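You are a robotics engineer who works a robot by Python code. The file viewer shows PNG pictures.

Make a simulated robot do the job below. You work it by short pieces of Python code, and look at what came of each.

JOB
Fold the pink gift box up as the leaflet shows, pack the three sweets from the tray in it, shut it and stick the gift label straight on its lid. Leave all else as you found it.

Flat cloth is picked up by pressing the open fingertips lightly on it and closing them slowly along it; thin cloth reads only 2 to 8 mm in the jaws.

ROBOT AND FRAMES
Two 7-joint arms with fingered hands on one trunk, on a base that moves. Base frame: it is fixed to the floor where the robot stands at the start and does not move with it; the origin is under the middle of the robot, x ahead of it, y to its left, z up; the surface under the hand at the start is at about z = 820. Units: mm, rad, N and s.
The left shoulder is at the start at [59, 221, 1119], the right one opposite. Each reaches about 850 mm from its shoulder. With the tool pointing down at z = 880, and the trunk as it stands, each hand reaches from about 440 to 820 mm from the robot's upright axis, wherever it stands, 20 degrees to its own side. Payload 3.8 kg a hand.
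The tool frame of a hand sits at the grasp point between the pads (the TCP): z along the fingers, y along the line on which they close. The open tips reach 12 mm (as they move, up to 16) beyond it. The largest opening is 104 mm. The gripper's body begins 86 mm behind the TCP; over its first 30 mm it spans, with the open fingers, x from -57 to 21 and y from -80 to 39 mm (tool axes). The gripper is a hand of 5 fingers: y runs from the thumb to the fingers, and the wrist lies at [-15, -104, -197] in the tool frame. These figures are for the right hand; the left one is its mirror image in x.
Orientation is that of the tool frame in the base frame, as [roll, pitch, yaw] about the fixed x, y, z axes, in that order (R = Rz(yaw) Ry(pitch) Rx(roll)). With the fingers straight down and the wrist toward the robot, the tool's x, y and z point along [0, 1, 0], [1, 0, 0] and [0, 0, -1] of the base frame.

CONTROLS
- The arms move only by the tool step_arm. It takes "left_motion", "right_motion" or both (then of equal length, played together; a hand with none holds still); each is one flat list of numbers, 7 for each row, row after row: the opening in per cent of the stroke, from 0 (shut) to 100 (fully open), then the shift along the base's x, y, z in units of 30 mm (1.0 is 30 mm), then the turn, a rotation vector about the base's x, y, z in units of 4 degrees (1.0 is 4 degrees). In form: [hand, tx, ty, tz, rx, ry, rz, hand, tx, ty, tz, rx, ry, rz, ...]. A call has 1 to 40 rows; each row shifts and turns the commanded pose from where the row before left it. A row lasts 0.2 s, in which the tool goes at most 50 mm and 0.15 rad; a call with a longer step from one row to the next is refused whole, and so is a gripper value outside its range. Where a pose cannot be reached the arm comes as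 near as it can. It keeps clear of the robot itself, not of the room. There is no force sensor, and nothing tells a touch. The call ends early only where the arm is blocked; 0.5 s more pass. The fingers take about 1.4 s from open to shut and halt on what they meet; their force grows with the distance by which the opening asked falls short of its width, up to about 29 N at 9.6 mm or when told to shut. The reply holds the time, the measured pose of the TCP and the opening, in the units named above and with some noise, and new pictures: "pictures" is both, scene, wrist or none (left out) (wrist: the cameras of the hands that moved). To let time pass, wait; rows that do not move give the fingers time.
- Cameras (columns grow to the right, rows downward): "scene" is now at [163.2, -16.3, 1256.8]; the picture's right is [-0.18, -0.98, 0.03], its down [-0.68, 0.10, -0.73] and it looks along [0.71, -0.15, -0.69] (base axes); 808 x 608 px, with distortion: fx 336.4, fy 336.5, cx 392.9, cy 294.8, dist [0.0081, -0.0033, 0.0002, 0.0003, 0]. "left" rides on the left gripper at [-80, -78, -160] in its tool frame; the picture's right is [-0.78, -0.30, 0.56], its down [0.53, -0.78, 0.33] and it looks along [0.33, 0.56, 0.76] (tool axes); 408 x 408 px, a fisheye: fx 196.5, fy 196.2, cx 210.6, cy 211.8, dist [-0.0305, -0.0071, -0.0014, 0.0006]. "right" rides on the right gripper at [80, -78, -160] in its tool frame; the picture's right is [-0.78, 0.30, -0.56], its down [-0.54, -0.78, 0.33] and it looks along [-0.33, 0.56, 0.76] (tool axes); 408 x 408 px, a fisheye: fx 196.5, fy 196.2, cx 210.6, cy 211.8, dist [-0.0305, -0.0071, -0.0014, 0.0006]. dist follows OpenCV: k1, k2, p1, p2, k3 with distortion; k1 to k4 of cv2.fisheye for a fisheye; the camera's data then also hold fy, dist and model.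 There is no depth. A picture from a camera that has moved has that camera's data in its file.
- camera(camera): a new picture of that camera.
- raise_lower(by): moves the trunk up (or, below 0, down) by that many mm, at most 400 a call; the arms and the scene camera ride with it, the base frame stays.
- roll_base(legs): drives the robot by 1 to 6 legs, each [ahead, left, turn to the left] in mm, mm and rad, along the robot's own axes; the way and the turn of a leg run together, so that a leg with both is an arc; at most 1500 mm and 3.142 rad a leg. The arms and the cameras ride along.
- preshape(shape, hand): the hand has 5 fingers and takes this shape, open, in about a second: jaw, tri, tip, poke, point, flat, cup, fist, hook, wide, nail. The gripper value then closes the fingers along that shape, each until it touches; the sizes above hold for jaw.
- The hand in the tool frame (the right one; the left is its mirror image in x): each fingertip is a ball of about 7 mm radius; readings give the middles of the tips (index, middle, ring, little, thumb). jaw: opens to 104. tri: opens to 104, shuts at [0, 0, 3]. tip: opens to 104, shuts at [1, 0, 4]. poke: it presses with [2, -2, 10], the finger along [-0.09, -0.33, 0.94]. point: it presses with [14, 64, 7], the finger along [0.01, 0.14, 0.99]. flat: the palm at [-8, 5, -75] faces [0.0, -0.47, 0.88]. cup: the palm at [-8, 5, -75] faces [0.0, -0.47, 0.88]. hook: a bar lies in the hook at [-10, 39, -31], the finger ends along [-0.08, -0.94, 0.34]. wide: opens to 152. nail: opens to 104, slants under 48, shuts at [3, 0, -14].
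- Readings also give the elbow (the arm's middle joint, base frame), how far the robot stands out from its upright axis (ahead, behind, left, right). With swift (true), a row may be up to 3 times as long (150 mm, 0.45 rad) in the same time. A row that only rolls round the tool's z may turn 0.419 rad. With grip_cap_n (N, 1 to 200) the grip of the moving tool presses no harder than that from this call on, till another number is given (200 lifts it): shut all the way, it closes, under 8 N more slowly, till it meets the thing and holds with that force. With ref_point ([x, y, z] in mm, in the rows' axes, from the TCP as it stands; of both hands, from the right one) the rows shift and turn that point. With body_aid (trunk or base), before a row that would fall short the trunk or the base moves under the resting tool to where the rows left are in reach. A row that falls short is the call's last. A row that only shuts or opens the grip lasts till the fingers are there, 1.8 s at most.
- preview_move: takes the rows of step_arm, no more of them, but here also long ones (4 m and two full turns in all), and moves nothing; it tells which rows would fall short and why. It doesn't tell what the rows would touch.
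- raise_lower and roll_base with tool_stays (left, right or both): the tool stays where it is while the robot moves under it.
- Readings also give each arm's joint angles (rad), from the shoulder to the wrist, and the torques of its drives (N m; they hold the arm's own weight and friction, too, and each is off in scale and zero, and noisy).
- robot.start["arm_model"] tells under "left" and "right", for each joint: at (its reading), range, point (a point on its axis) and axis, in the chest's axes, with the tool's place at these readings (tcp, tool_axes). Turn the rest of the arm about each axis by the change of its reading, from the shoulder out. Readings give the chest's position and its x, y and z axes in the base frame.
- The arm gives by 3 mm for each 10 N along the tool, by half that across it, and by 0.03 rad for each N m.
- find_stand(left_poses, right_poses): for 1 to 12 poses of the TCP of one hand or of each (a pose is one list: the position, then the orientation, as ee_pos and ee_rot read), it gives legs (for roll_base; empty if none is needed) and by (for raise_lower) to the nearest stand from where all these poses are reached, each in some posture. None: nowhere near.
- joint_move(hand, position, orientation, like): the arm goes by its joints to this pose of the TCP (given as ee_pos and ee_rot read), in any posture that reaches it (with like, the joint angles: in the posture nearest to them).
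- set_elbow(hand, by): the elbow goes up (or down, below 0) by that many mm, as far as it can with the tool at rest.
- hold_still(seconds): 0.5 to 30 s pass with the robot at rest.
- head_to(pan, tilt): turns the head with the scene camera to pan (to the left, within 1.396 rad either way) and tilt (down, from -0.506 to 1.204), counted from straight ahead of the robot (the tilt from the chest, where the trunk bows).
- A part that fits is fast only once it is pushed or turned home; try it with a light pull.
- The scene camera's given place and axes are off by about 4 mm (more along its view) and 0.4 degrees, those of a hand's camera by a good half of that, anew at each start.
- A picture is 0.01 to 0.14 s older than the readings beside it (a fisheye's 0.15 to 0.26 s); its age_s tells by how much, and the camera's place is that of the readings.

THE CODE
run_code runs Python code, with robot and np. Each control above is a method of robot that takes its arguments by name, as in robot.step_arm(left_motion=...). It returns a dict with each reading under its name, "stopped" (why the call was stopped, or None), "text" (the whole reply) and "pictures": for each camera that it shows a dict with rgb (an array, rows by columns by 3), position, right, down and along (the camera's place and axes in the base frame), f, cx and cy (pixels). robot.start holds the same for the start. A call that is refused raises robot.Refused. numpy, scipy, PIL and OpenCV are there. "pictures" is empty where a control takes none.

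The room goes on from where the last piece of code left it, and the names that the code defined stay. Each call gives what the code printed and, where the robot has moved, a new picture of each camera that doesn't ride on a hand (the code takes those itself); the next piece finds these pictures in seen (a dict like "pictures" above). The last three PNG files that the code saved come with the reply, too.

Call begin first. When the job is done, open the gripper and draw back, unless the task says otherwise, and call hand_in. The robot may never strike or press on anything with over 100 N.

Request:
begin()

```text
The code runs in /workdir/runs/start0.
clock: 0.0
left_ee_pos: [554.6, 95.1, 957.8]
left_ee_rot: [3.141, -0.001, 1.571]
left_gripper_width: 103.9
left_shape: jaw
left_fingertips: [[-5.8, 58.8, 2.6], [11.1, 59.6, 4.4], [27.6, 60.4, -0.6], [42.9, 56.6, -18.5], [0.2, -59.7, 2.2]]
left_joint angles: [0.895, 0.147, -0.424, 1.909, 0.176, -1.913, 0.476]
left_joint torques: [13.3, -2.02, 2.8, 4.23, -0.19, 0.79, 0.0]
left_elbow: [268.4, 252.9, 920.6]
right_ee_pos: [429.6, -367.3, 1038.0]
right_ee_rot: [3.141, 0.0, 1.569]
right_gripper_width: 103.9
right_shape: jaw
right_fingertips: [[6.0, 58.0, 3.0], [-11.2, 58.4, 4.0], [-28.2, 59.4, 0.3], [-43.0, 56.9, -18.7], [0.6, -59.3, 2.3]]
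right_joint angles: [0.103, 1.3, 0.592, 2.213, 1.323, -1.58, 0.475]
right_joint torques: [6.37, 10.37, 7.22, 1.23, -0.52, 0.57, 0.03]
right_elbow: [79.5, -505.3, 1058.1]
trunk travel left (down, up): [-200.0, 256.0]
robot x, y, heading: [-2.9, -2.0, 0.001]
stands out: [631.0, 316.0, 312.0, 579.0]
chest position: [21.3, 0.6, 1127.0]
chest axes: [[0.9851, 0.0, -0.1721], [0.0, 1.0, 0.0001], [0.1721, -0.0001, 0.9851]]
head pan, tilt: [-0.18, 0.585]
at 0 s; pictures: scene
```

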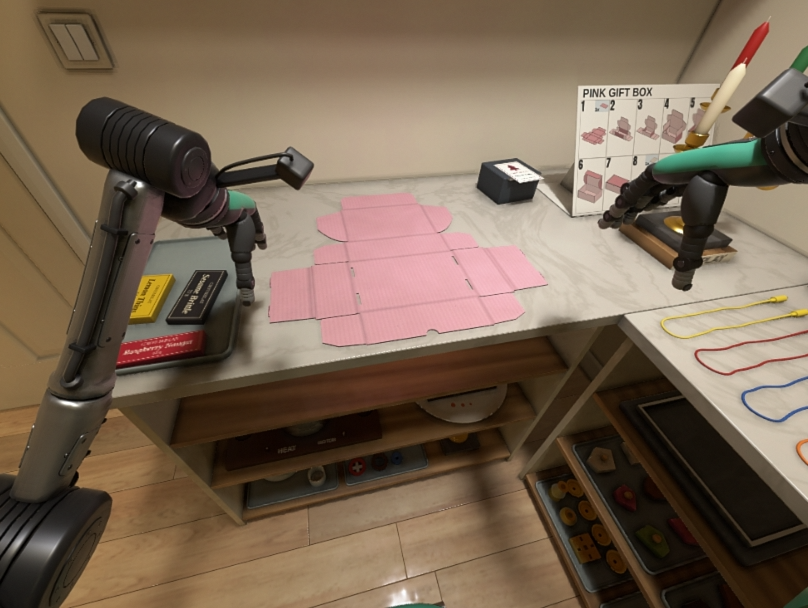

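```python
import numpy as np, cv2, json, os
from PIL import Image
print(robot.start.keys())
print(robot.start['arm_model'])
def save(rgb,name,scale=1,crop=None):
    im=rgb
    if crop is not None:
        x0,y0,x1,y1=crop; im=im[y0:y1,x0:x1]
    if scale!=1: im=cv2.resize(im,None,fx=scale,fy=scale,interpolation=cv2.INTER_CUBIC)
    Image.fromarray(im).save(name)
r=robot.camera(camera='scene'); S=r['pictures']['scene']
print({k:v for k,v in S.items() if k!='rgb'})
save(S['rgb'],'a.png',5,(560,70,760,230))
r=robot.camera(camera='right'); save(r['pictures']['right']['rgb'],'b.png',2)
r=robot.camera(camera='left'); save(r['pictures']['left']['rgb'],'c.png',2)
print(r.keys())
```

```text
dict_keys(['stopped', 'text', 'clock', 'left_ee_pos', 'left_ee_rot', 'left_gripper_width', 'left_shape', 'left_fingertips', 'left_joint angles', 'left_joint torques', 'left_elbow', 'right_ee_pos', 'right_ee_rot', 'right_gripper_width', 'right_shape', 'right_fingertips', 'right_joint angles', 'right_joint torques', 'right_elbow', 'trunk travel left (down, up)', 'robot x, y, heading', 'stands out', 'chest position', 'chest axes', 'head pan, tilt', 'pictures', 'arm_model'])
{'left': {'at': [0.89448, 0.14731, -0.42394, 1.90887, 0.17558, -1.91306, 0.47717], 'range': [[-1.15192, 2.96706], [-0.40143, 2.56563], [-2.56563, 2.56563], [0.03491, 2.51327], [-2.86234, 2.86234], [-2.00713, 2.00713], [-3.00197, 3.00197]], 'point': [[39.7, 152.2, 0.2], [39.7, 221.2, 0.2], [107.3, 234.1, -54.0], [283.3, 252.0, -160.6], [345.1, 206.7, -83.1], [418.0, 110.3, 104.4], [458.1, 110.3, 66.8]], 'axis': [[0.0, -1.0, 0.0001], [0.6257, 0.0001, 0.7801], [-0.7716, -0.1467, 0.6189], [-0.153, -0.9017, -0.4044], [-0.3266, 0.4324, -0.8405], [-0.3136, -0.8884, -0.3352], [-0.7303, 0.0, 0.6832]], 'slides': [False, False, False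, False, False, False, False], 'tcp': [554.8, 95.3, -72.0], 'tool_axes': [[-0.0001, 1.0, -0.0001], [0.9851, 0.0001, 0.1721], [0.1721, -0.0001, -0.9851]]}, 'right': {'at': [0.10297, 1.29957, 0.59149, 2.21238, 1.32313, -1.58022, 0.47403], 'range': [[-1.15192, 2.96706], [-0.40143, 2.56563], [-2.56563, 2.56563], [0.03491, 2.51327], [-2.86234, 2.86234], [-2.00713, 2.00713], [-3.00197, 3.00197]], 'point': [[39.7, -152.0, 0.2], [39.7, -221.0, 0.2], [42.1, -305.4, -23.1], [70.5, -506.8, -59.2], [147.9, -484.3, 14.3], [281.8, -382.4, 160.6], [322.0, -382.4, 123.0]], 'axis': [[0.0, -1.0, 0.0001], [-0.9947, 0.0, -0.103], [0.0276, -0.9635, -0.2664], [-0.637, -0.2224, 0.7381], [0.6007, 0.4569, 0.6561], [0.3122, -0.8895, 0.3336], [0.7303, 0.0001, -0.6831]], 'slides': [False, False, False, False, False, False, False], 'tcp': [418.7, -367.4, -15.7], 'tool_axes': [[-0.0004, 1.0, -0.0003], [0.9851, 0.0004, 0.1722], [0.1722, -0.0002, -0.9851]]}}
{'position': array([ 163.2,  -16.3, 1256.8]), 'right': array([-0.1766, -0.9838,  0.0308]), 'down': array([-0.6787,  0.0991, -0.7277]), 'along': array([ 0.7129, -0.1494, -0.6852]), 'f': 336.4, 'cx': 392.9, 'cy': 294.8, 'fy': 336.5, 'dist': array([ 0.0081, -0.0033,  0.0002,  0.0003,  0.    ]), 'model': 'radial', 'age_s': 0.055}
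dict_keys(['stopped', 'text', 'taken', 'pictures'])
at 0 s; pictures: a.png, b.png, c.png
```

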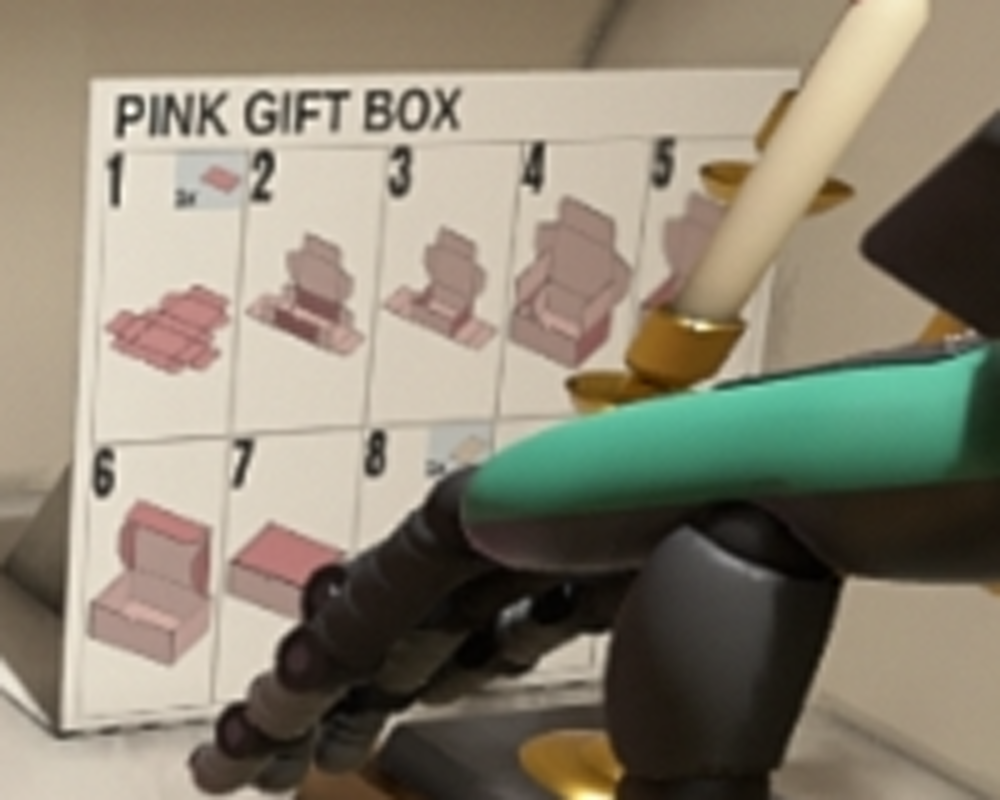

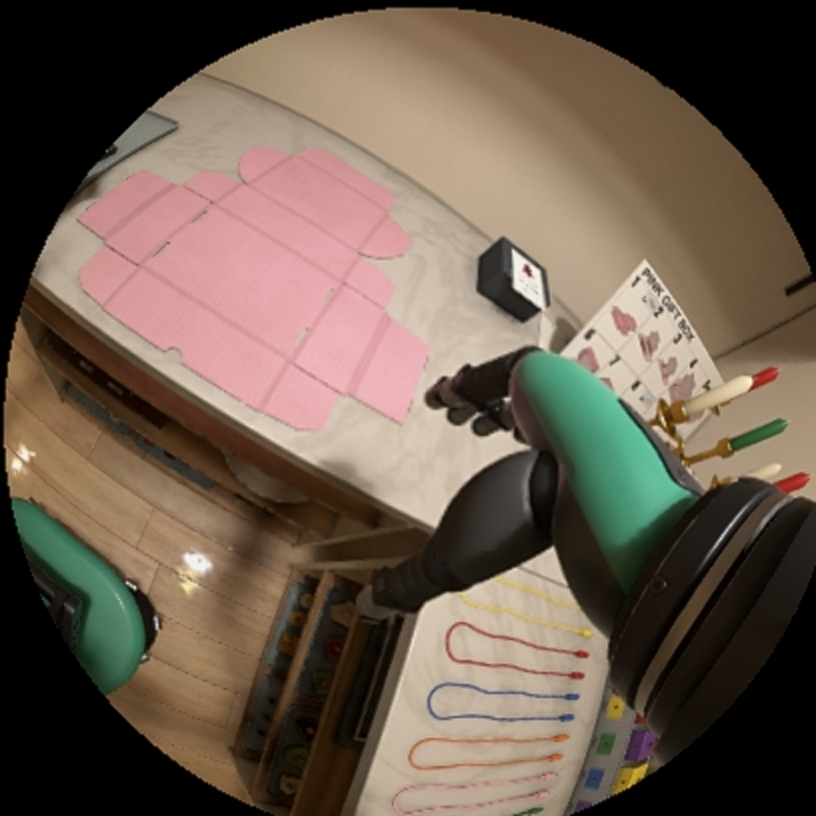

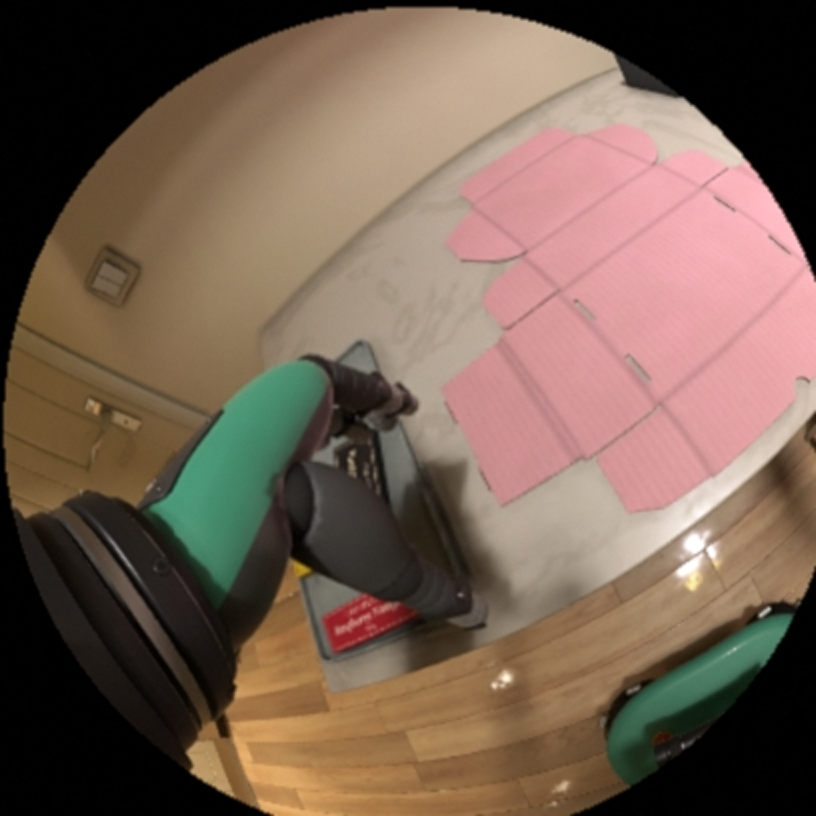

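```python
from scipy.spatial.transform import Rotation as Rot
import time
def ray(P,u,v):
    uv=np.array([[[u,v]]],dtype=np.float64)
    K=np.array([[P['f'],0,P['cx']],[0,P.get('fy',P['f']),P['cy']],[0,0,1]])
    d=np.array(P['dist'],dtype=float)
    if P['model']=='radial':
        n=cv2.undistortPoints(uv,K,d)[0,0]; c=np.array([n[0],n[1],1.])
    else:
        x=(u-K[0,2])/K[0,0]; y=(v-K[1,2])/K[1,1]; td=np.hypot(x,y); t=td
        for i in range(20):
            t=td/(1+d[0]*t**2+d[1]*t**4+d[2]*t**6+d[3]*t**8)
        c=np.array([x/td*np.sin(t),y/td*np.sin(t),np.cos(t)])
    w=c[0]*P['right']+c[1]*P['down']+c[2]*P['along']
    return w/np.linalg.norm(w)
def bp(P,u,v,z=820):
    w=ray(P,u,v); return P['position']+w*(z-P['position'][2])/w[2]
def proj(P,X):
    X=np.asarray(X,float); D=X-P['position']
    x=D@P['right']; y=D@P['down']; z=D@P['along']; d=P['dist']
    if P['model']=='radial':
        z=np.where(z<1,1,z); a=x/z;b=y/z;r2=a*a+b*b
        k=1+d[0]*r2+d[1]*r2**2+d[4]*r2**3
        a2=a*k+2*d[2]*a*b+d[3]*(r2+2*a*a); b2=b*k+d[2]*(r2+2*b*b)+2*d[3]*a*b
    else:
        r=np.hypot(x,y)+1e-9; t=np.arctan2(r,z); td=t*(1+d[0]*t**2+d[1]*t**4+d[2]*t**6+d[3]*t**8)
        a2=x/r*td;b2=y/r*td
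    return np.stack([P['f']*a2+P['cx'],P.get('fy',P['f'])*b2+P['cy']],-1)
def tri(obs):
    A=np.zeros((3,3));b=np.zeros(3)
    for P,u,v in obs:
        w=ray(P,u,v);M=np.eye(3)-np.outer(w,w);A+=M;b+=M@P['position']
    X=np.linalg.solve(A,b)
    return X,[np.round(np.linalg.norm(np.cross(X-P['position'],ray(P,u,v))),1) for P,u,v in obs]
def ortho(P,x0,x1,y0,y1,z=820,s=2,grid=50,name=None):
    # up = +x, left=+y
    xs=x1-np.arange(int((x1-x0)*s))/s; ys=y1-np.arange(int((y1-y0)*s))/s
    X,Y=np.meshgrid(xs,ys,indexing='ij')
    uv=proj(P,np.stack([X,Y,np.full_like(X,z)],-1)).astype(np.float32)
    im=cv2.remap(P['rgb'],uv[...,0],uv[...,1],cv2.INTER_CUBIC)
    im=np.ascontiguousarray(im)
    if grid:
        for x in range(int(np.ceil(x0/grid)*grid),int(x1),grid):
            for y in range(int(np.ceil(y0/grid)*grid),int(y1),grid):
                cv2.drawMarker(im,(int((y1-y)*s),int((x1-x)*s)),(0,0,255),cv2.MARKER_CROSS,6,1)
            cv2.putText(im,str(x),(2,int((x1-x)*s)+4),0,0.4,(0,0,255),1)
        for y in range(int(np.ceil(y0/grid)*grid),int(y1),grid):
            cv2.putText(im,str(y),(int((y1-y)*s)-12,12),0,0.4,(0,0,255),1)
    if name: Image.fromarray(im).save(name)
    return im
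def cam(n): return robot.camera(camera=n)['pictures'][n]
L0=cam('left');R0=cam('right');S0=cam('scene')
ortho(S0,380,900,-450,300,s=1.6,name='a.png');
ortho(L0,380,900,-450,300,s=1.6,name='b.png');
ortho(R0,380,900,-450,300,s=1.6,name='c.png');
```

```text
at 0 s; pictures: a.png, b.png, c.png
```

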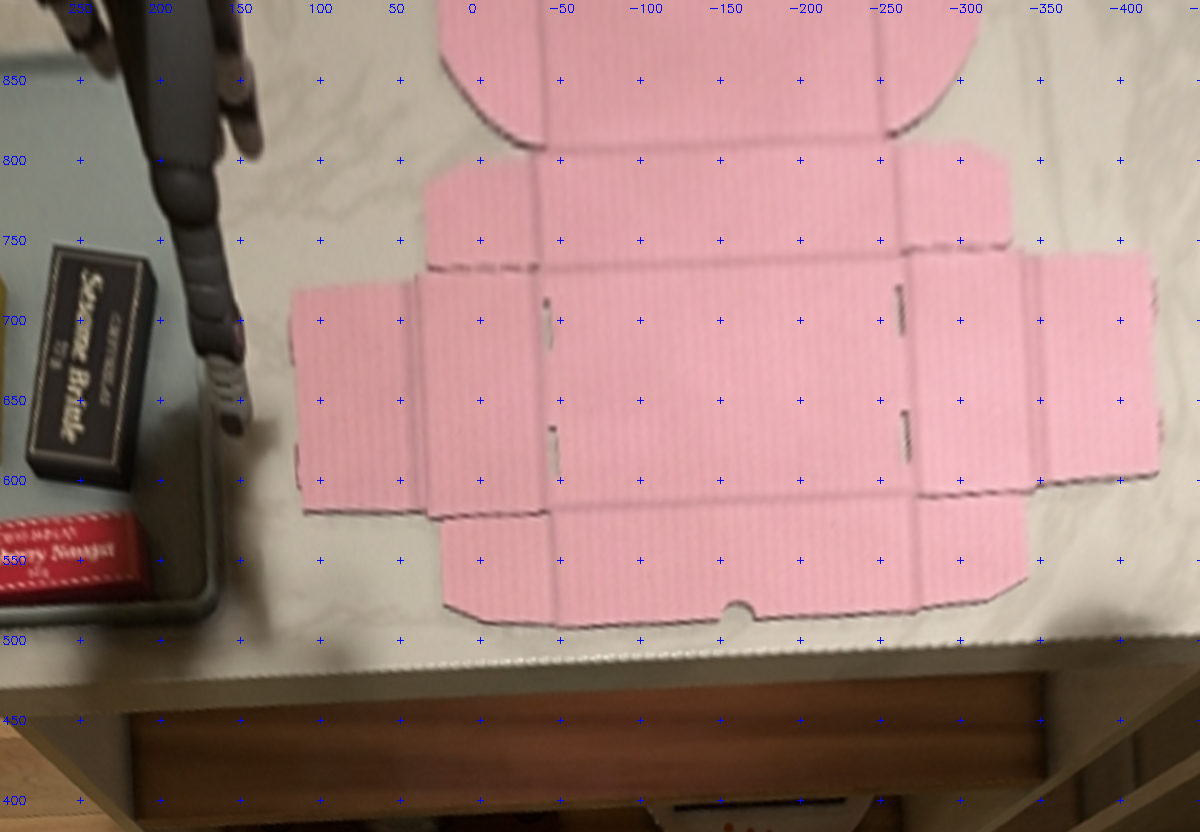

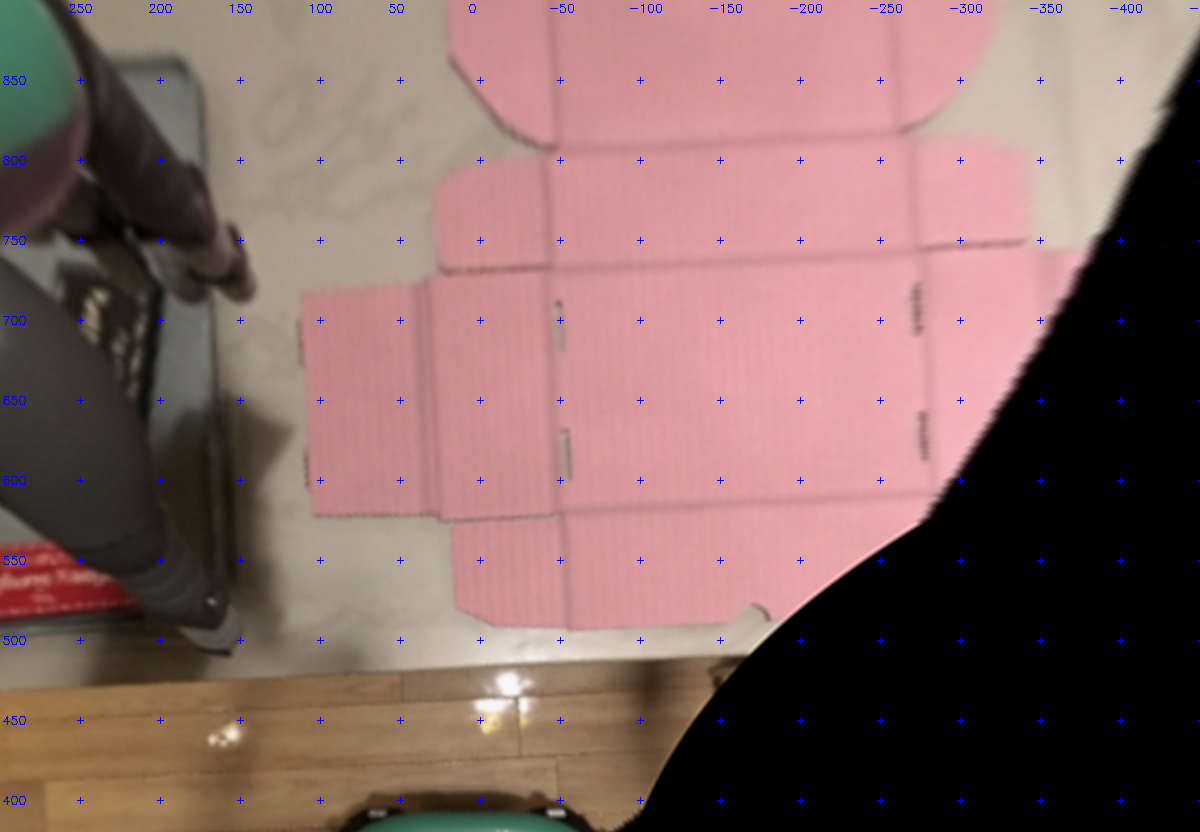

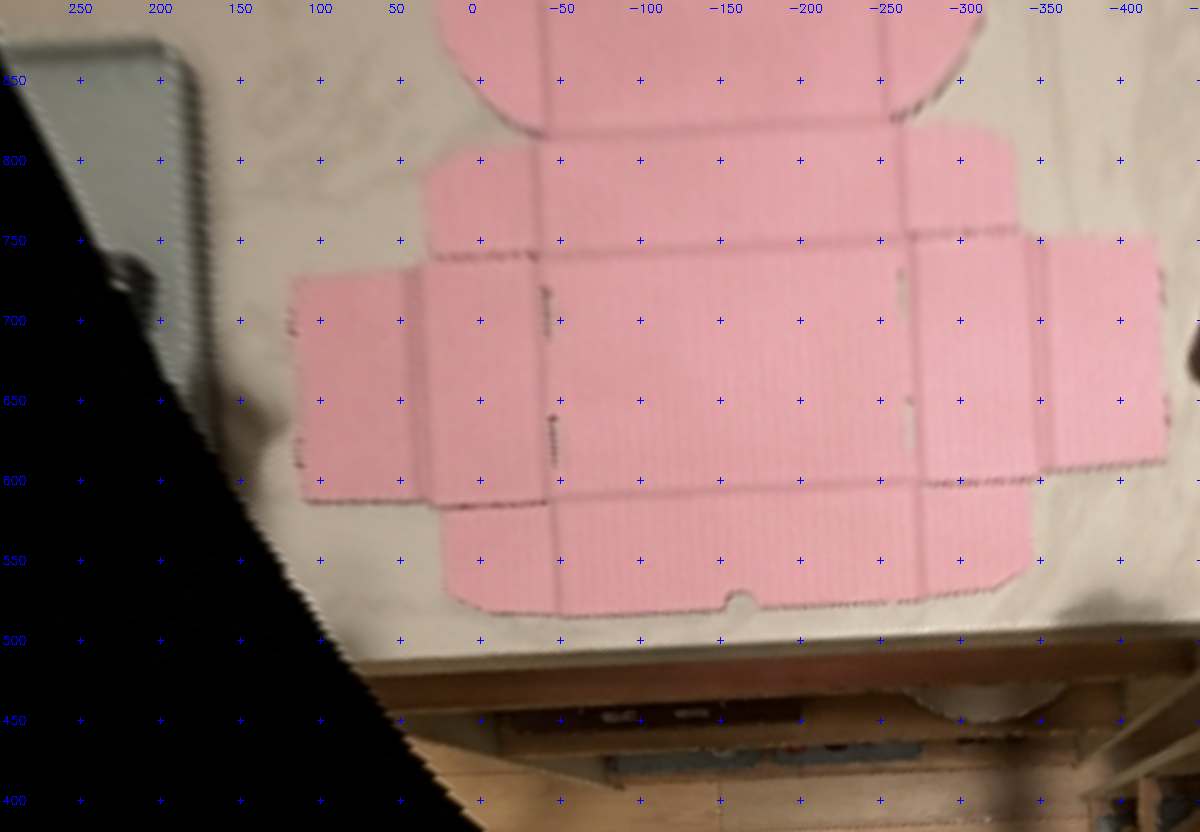

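```python
ortho(S0,400,1250,-1000,500,z=822,s=0.9,grid=100,name='a.png');
save(S0['rgb'],'b.png',8,(465,145,565,215))
for n,(u,v) in dict(leafBL=(572,216),blk1=(503,204),blk2=(477,188),blk3=(533,198),cand=(672,267)).items(): print(n,bp(S0,u,v))
print(robot.start['text'][:3000])
```

```text
leafBL [ 844.20425824 -624.7793575   820.        ]
blk1 [ 927.40758422 -470.01254352  820.        ]
blk2 [1027.35995486 -433.15208271  820.        ]
blk3 [ 949.62908815 -569.26213024  820.        ]
cand [ 616.87193757 -722.64189896  820.        ]
clock: 0.0
left_ee_pos: [554.6, 95.1, 957.8]
left_ee_rot: [3.141, -0.001, 1.571]
left_gripper_width: 103.9
left_shape: jaw
left_fingertips: [[-5.8, 58.8, 2.6], [11.1, 59.6, 4.4], [27.6, 60.4, -0.6], [42.9, 56.6, -18.5], [0.2, -59.7, 2.2]]
left_joint angles: [0.895, 0.147, -0.424, 1.909, 0.176, -1.913, 0.476]
left_joint torques: [13.3, -2.02, 2.8, 4.23, -0.19, 0.79, 0.0]
left_elbow: [268.4, 252.9, 920.6]
right_ee_pos: [429.6, -367.3, 1038.0]
right_ee_rot: [3.141, 0.0, 1.569]
right_gripper_width: 103.9
right_shape: jaw
right_fingertips: [[6.0, 58.0, 3.0], [-11.2, 58.4, 4.0], [-28.2, 59.4, 0.3], [-43.0, 56.9, -18.7], [0.6, -59.3, 2.3]]
right_joint angles: [0.103, 1.3, 0.592, 2.213, 1.323, -1.58, 0.475]
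right_joint torques: [6.37, 10.37, 7.22, 1.23, -0.52, 0.57, 0.03]
right_elbow: [79.5, -505.3, 1058.1]
trunk travel left (down, up): [-200.0, 256.0]
robot x, y, heading: [-2.9, -2.0, 0.001]
stands out: [631.0, 316.0, 312.0, 579.0]
chest position: [21.3, 0.6, 1127.0]
chest axes: [[0.9851, 0.0, -0.1721], [0.0, 1.0, 0.0001], [0.1721, -0.0001, 0.9851]]
head pan, tilt: [-0.18, 0.585]
at 0 s; pictures: a.png, b.png
```

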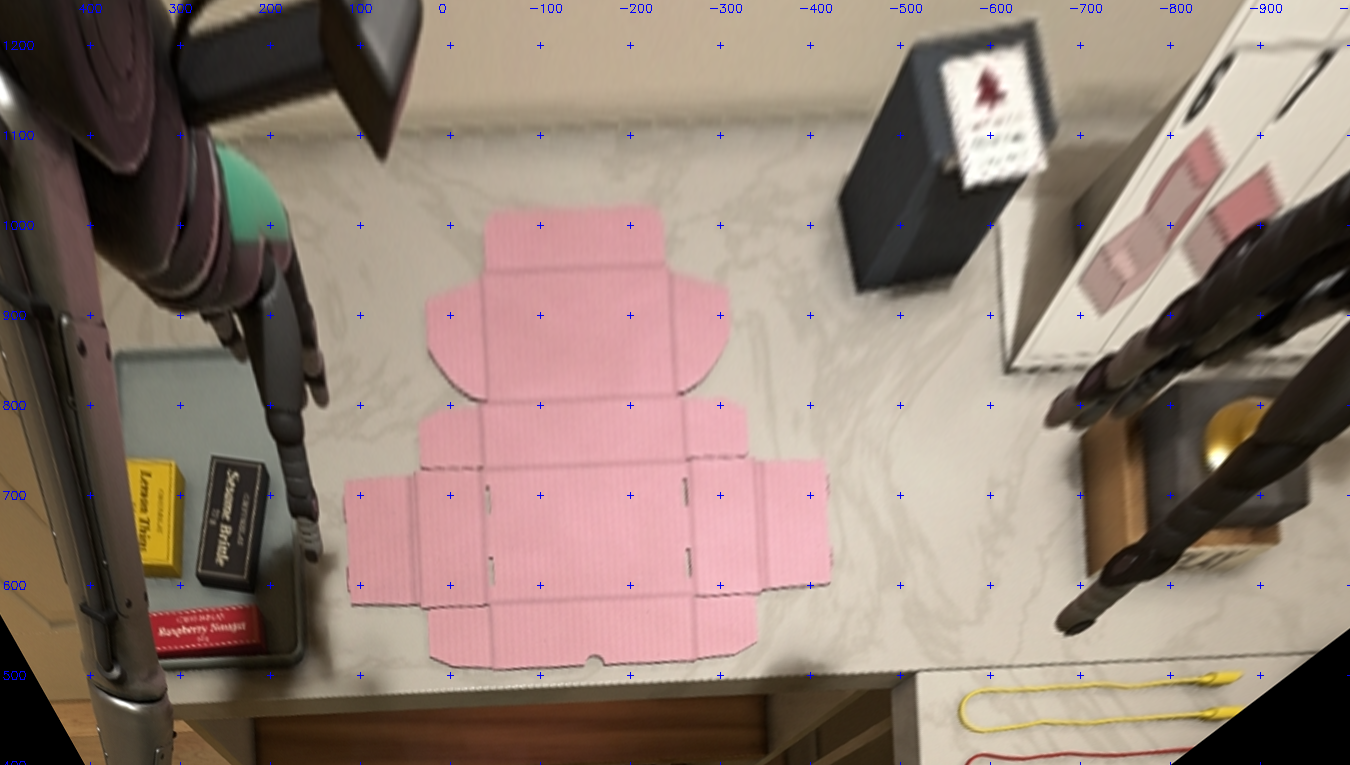

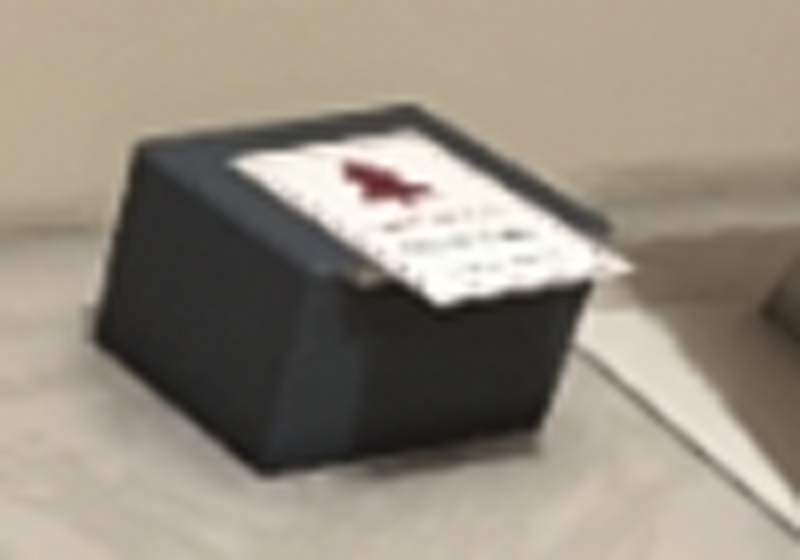

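```python
def rpy2R(r): return Rot.from_euler('xyz',r).as_matrix()
def R2rpy(R): return Rot.from_matrix(R).as_euler('xyz')
def rv(axis,deg):
    a=np.asarray(axis,float); return Rot.from_rotvec(a/np.linalg.norm(a)*np.radians(deg)).as_matrix()
RD=np.array([[0,1,0],[1,0,0],[0,0,-1.]])
last=robot.start
cmd={h:[np.array(last[h+'_ee_pos']),rpy2R(last[h+'_ee_rot']),100.] for h in('left','right')}
def meas(h,r=None):
    r=r or last
    return np.array(r[h+'_ee_pos']),rpy2R(r[h+'_ee_rot'])
def sync(h=None):
    for k in ([h] if h else ['left','right']):
        cmd[k][0],cmd[k][1]=meas(k)
def report(hs=('left','right')):
    for h in hs:
        p,R=meas(h)
        e=Rot.from_matrix(R@cmd[h][1].T).as_rotvec()
        print(h,'p',np.round(p,1),'dp',np.round(p-cmd[h][0],1),'dr',np.round(np.degrees(e),1),'w',last[h+'_gripper_width'],'q',np.round(last[h+'_joint angles'],2))
def mkrows(wps,v=25,w=6.0):
    # wps: dict hand-> list of (p,R,g) (None keeps), equal lengths
    hs=list(wps); n=len(wps[hs[0]])
    cur={h:[cmd[h][0].copy(),cmd[h][1].copy(),cmd[h][2]] for h in hs}
    rows={h:[] for h in hs}; states={h:[] for h in hs}
    for i in range(n):
        tg={};k=1
        for h in hs:
            W=wps[h][i] or (None,None,None)
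            W=list(W)+[None]*(3-len(W))
            p=cur[h][0] if W[0] is None else np.array(W[0],float)
            R=cur[h][1] if W[1] is None else W[1]
            g=cur[h][2] if W[2] is None else W[2]
            dp=p-cur[h][0]; dr=Rot.from_matrix(R@cur[h][1].T).as_rotvec()
            tg[h]=(p,R,g,dp,dr)
            k=max(k,int(np.ceil(np.linalg.norm(dp)/v-1e-6)),int(np.ceil(np.degrees(np.linalg.norm(dr))/w-1e-6)))
        for h in hs:
            p,R,g,dp,dr=tg[h]
            for j in range(1,k+1):
                gj=cur[h][2]+(g-cur[h][2])*j/k
                rows[h].append([float(np.clip(gj,0,100))]+list(dp/k/30)+list(np.degrees(dr)/k/4))
                states[h].append([cur[h][0]+dp*j/k,Rot.from_rotvec(dr*j/k).as_matrix()@cur[h][1],gj])
            cur[h]=[p,R,g]
    return rows,states
def run(wps,v=25,w=6.0,quiet=False,**kw):
    global last
    rows,states=mkrows(wps,v,w); hs=list(rows); n=len(rows[hs[0]])
    for s in range(0,n,40):
        a={h+'_motion':[float(x) for r in rows[h][s:s+40] for x in r] for h in hs}
        last=robot.step_arm(**a,**kw)
        for h in hs: cmd[h]=list(states[h][min(n,s+40)-1])
        if last['stopped']:
            print('STOPPED',last['stopped']); report(hs)
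            for h in hs: sync(h)
            return False
    if not quiet: report(hs)
    return True
def go(h,p=None,R=None,g=None,**kw): return run({h:[(p,R,g)]},**kw)
def prev(wps,v=25,w=6.0):
    rows,states=mkrows(wps,v,w)
    a={h+'_motion':[float(x) for r in rows[h] for x in r] for h in rows}
    r=robot.preview_move(**a); print(r['text']); return r
def do(name,**kw):
    global last
    r=getattr(robot,name)(**kw)
    if 'left_ee_pos' in r: last=r
    if r.get('stopped'): print('STOPPED',r['stopped'])
    return r
go('right',[520,-250,960],RD)
print(last['text'])
r=do('head_to',pan=-0.75,tilt=0.25); S=r['pictures']['scene']
save(S['rgb'],'a.png',5,(290,190,530,400))
```

```text
right p [ 521.7 -250.4  959.9] dp [ 1.7 -0.4 -0.1] dr [-0.1  0.1 -0.1] w 103.7 q [-0.35  2.15  0.48  2.1   1.38 -0.82  1.06]
clock: 1.9
left_ee_pos: [554.9, 95.0, 957.5]
left_ee_rot: [3.141, -0.001, 1.571]
left_gripper_width: 103.9
left_shape: jaw
left_fingertips: [[-5.8, 58.8, 2.6], [11.1, 59.6, 4.4], [27.6, 60.4, -0.6], [42.9, 56.6, -18.5], [0.2, -59.7, 2.2]]
left_joint angles: [0.894, 0.147, -0.424, 1.908, 0.175, -1.913, 0.476]
left_joint torques: [13.36, -2.7, 2.54, 4.33, -0.12, 0.8, 0.07]
left_elbow: [268.4, 252.9, 920.6]
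right_ee_pos: [521.7, -250.4, 959.9]
right_ee_rot: [-3.14, 0.002, 1.569]
right_gripper_width: 103.7
right_shape: jaw
right_fingertips: [[6.0, 58.0, 3.0], [-11.2, 58.4, 4.0], [-28.2, 59.4, 0.3], [-43.0, 56.9, -18.7], [0.6, -59.3, 2.3]]
right_joint angles: [-0.347, 2.154, 0.483, 2.096, 1.375, -0.824, 1.061]
right_joint torques: [10.47, 5.44, 7.49, -2.24, -0.67, 0.35, 0.06]
right_elbow: [168.7, -457.4, 1255.1]
right joints allow a turn about the tool's z of: [1.92, -2.793]
trunk travel left (down, up): [-200.0, 256.0]
robot x, y, heading: [-2.9, -2.0, 0.001]
stands out: [631.0, 316.0, 312.0, 538.0]
chest position: [21.4, 0.6, 1127.0]
chest axes: [[0.9851, 0.0, -0.1722], [0.0, 1.0, 0.0001], [0.1722, -0.0001, 0.9851]]
head pan, tilt: [-0.18, 0.585]
at 3 s; pictures: scene, a.png
```

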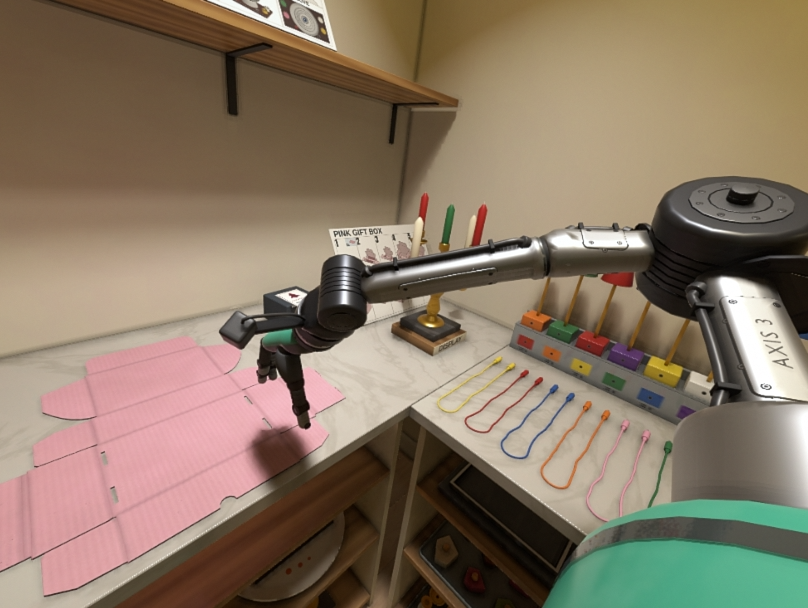

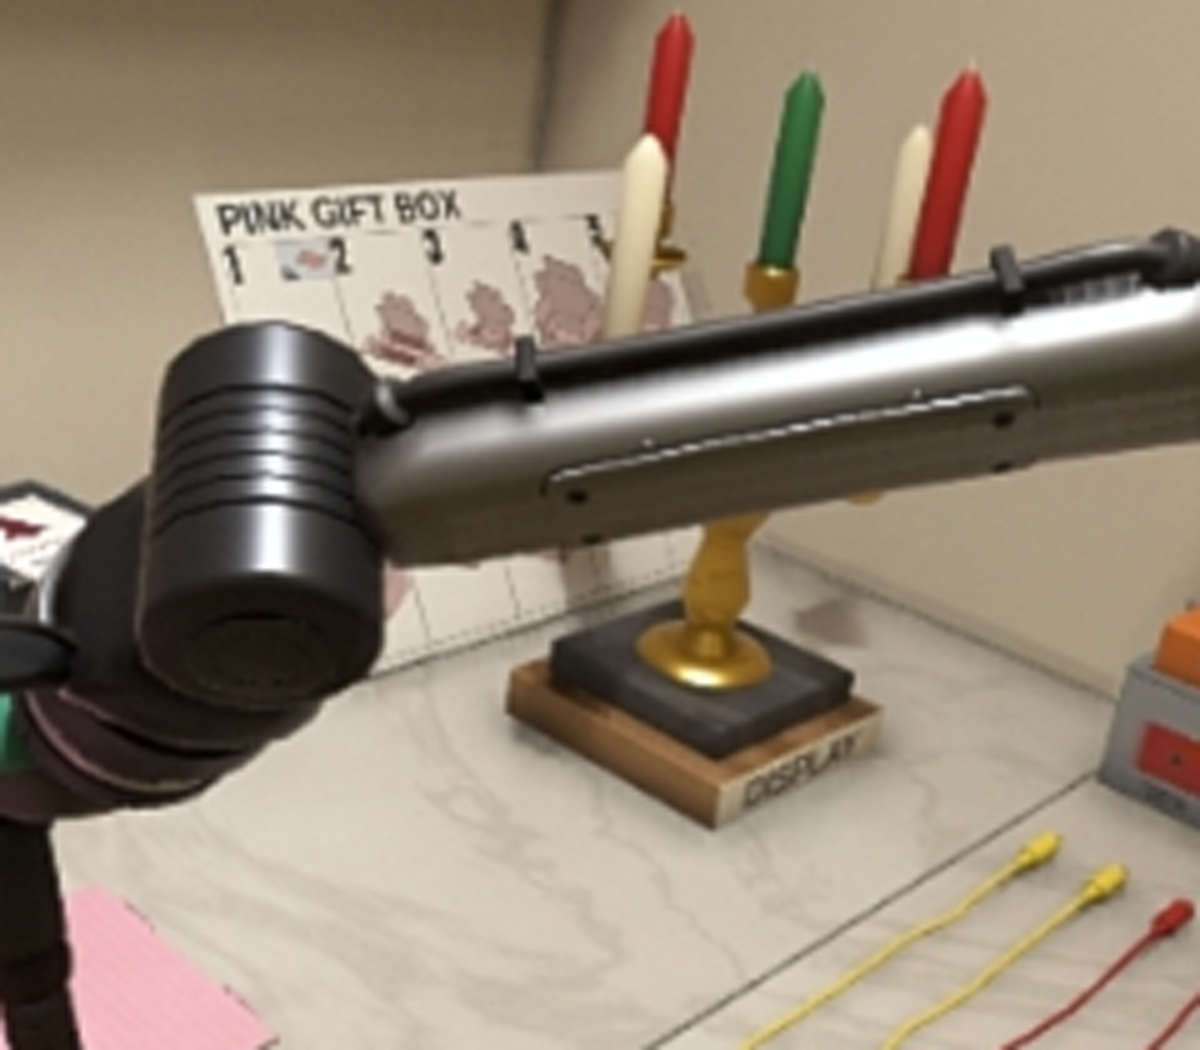

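```python
r=do('set_elbow',hand='right',by=-250); print(r['right_elbow'],r['right_joint angles'])
r=do('head_to',pan=-0.08,tilt=0.4); S=r['pictures']['scene']
ims=[cam('scene')['rgb'].astype(float) for i in range(6)]
av=np.mean(ims,0).astype(np.uint8)
uv=proj(S,np.array([845,-625,820.])); print(uv)
u,v=uv.astype(int)
save(av,'a.png',6,(u-15,v-165,808,v+10))
```

```text
[179.3, -487.3, 1153.0] [-1.033, 1.894, 1.306, 2.1, 1.197, -1.164, 0.942]
[611.11895348 294.1114613 ]
at 7 s; pictures: scene, a.png
```

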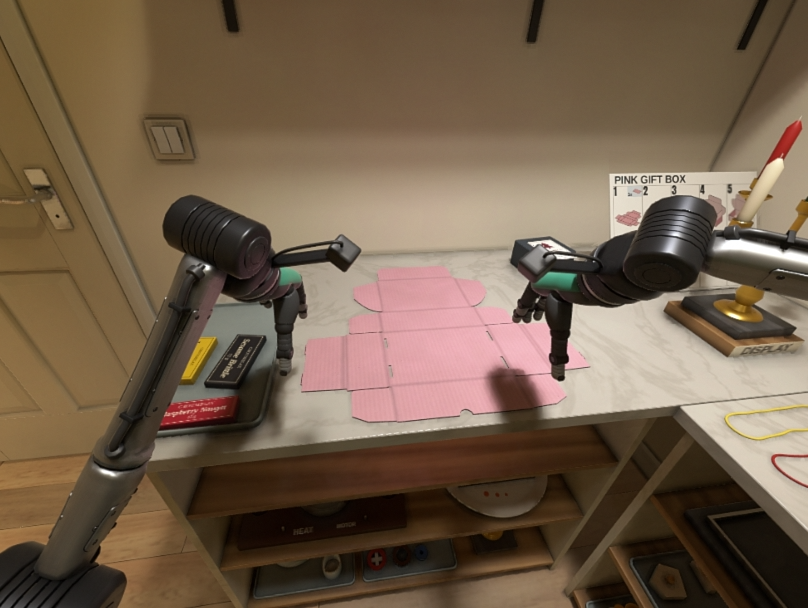

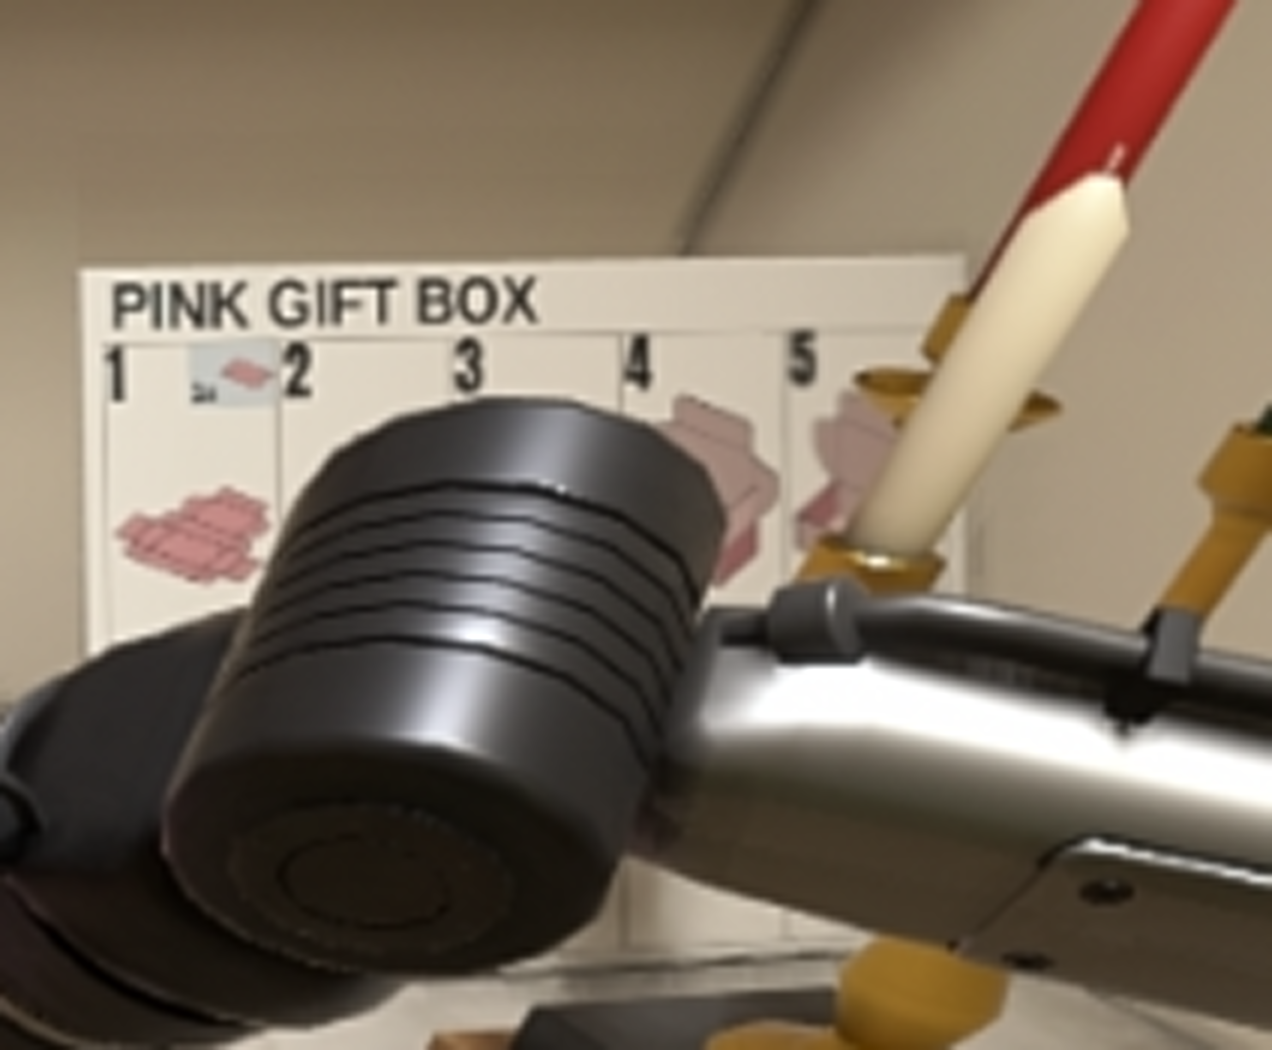

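```python
def handcam(h,p,R):
    s=1 if h=='right' else -1
    P=dict(L0); P['position']=p+R@np.array([80*s,-78,-160.])
    P['right']=R@np.array([-0.78,0.30*s,-0.56*s]);P['down']=R@np.array([-0.54*s,-0.78,0.33]);P['along']=R@np.array([-0.33*s,0.56,0.76]); return P
def ori(yaw=0,pitch=0,roll=0):
    # pitch>0: fingers tilt forward ; roll about fingers
    return rv([0,0,1],yaw)@rv([0,1,0],-pitch)@RD@rv([0,0,1],roll)
for p,R in [([720,-520,900],ori(-30,20)),([720,-540,890],ori(-30,10)),([740,-540,900],ori(-20,10))]:
    p=np.array(p,float);P=handcam('right',p,R)
    print(P['position'].round(),proj(P,np.array([[845,-625,820],[900,-625,1060],[900,-950,1060],[850,-950,820],p])).round().tolist())
prev({'right':[([720,-520,900],ori(-30,20),None)]})
```

```text
[ 649. -387. 1024.] [[201.0, 210.0], [280.0, 101.0], [328.0, 167.0], [279.0, 226.0], [207.0, 247.0]]
[ 669. -418. 1034.] [[206.0, 193.0], [297.0, 79.0], [349.0, 155.0], [292.0, 211.0], [207.0, 247.0]]
[ 669. -429. 1044.] [[215.0, 215.0], [314.0, 105.0], [364.0, 187.0], [302.0, 241.0], [207.0, 247.0]]
every row is in reach
right fingertips at the last pose, as now bent (base frame): [[771.0, -543.0, 918.0], [764.0, -558.0, 917.0], [754.0, -572.0, 921.0], [740.0, -581.0, 938.0], [673.0, -493.0, 879.0]]
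at 7 s; pictures: scene
```

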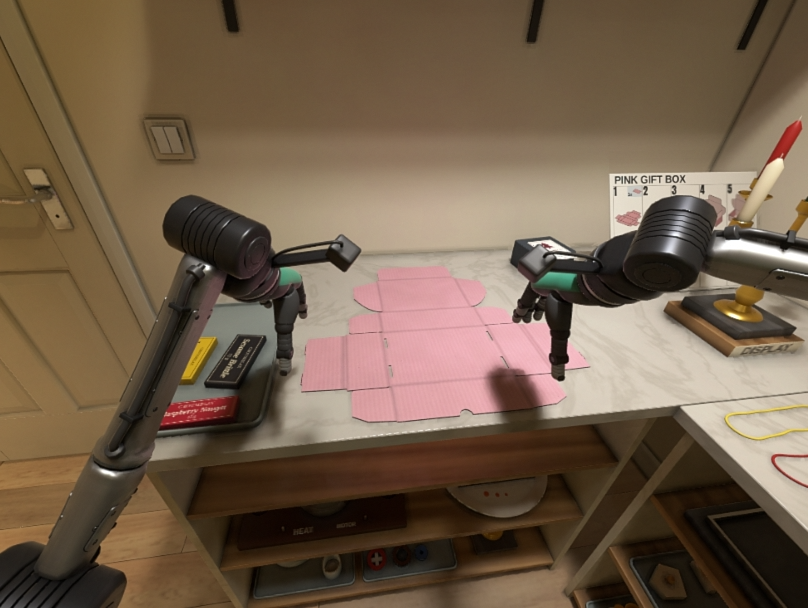

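```python
go('right',[600,-380,930],ori(0,60))
print(last['right_elbow'])
r=do('head_to',pan=-0.05,tilt=0.55); S=r['pictures']['scene']
def avg(n='scene',k=6):
    Ps=[cam(n) for i in range(k)]; P=dict(Ps[-1]); P['rgb']=np.mean([p['rgb'].astype(float) for p in Ps],0).astype(np.uint8); return P
S=avg()
uv=proj(S,np.array([845,-625,820.])); print(uv)
u,v=uv.astype(int)
save(S['rgb'],'a.png',7,(u-15,v-160,808,v+10))
```

```text
right p [ 598.6 -380.6  930.7] dp [-1.4 -0.6  0.7] dr [-0.2 -0.   0. ] w 103.8 q [-0.9   1.74  0.48  1.93 -1.   -0.87  2.56]
[130.9, -505.6, 1124.5]
[630.63509794 238.01757463]
at 10 s; pictures: scene, a.png
```

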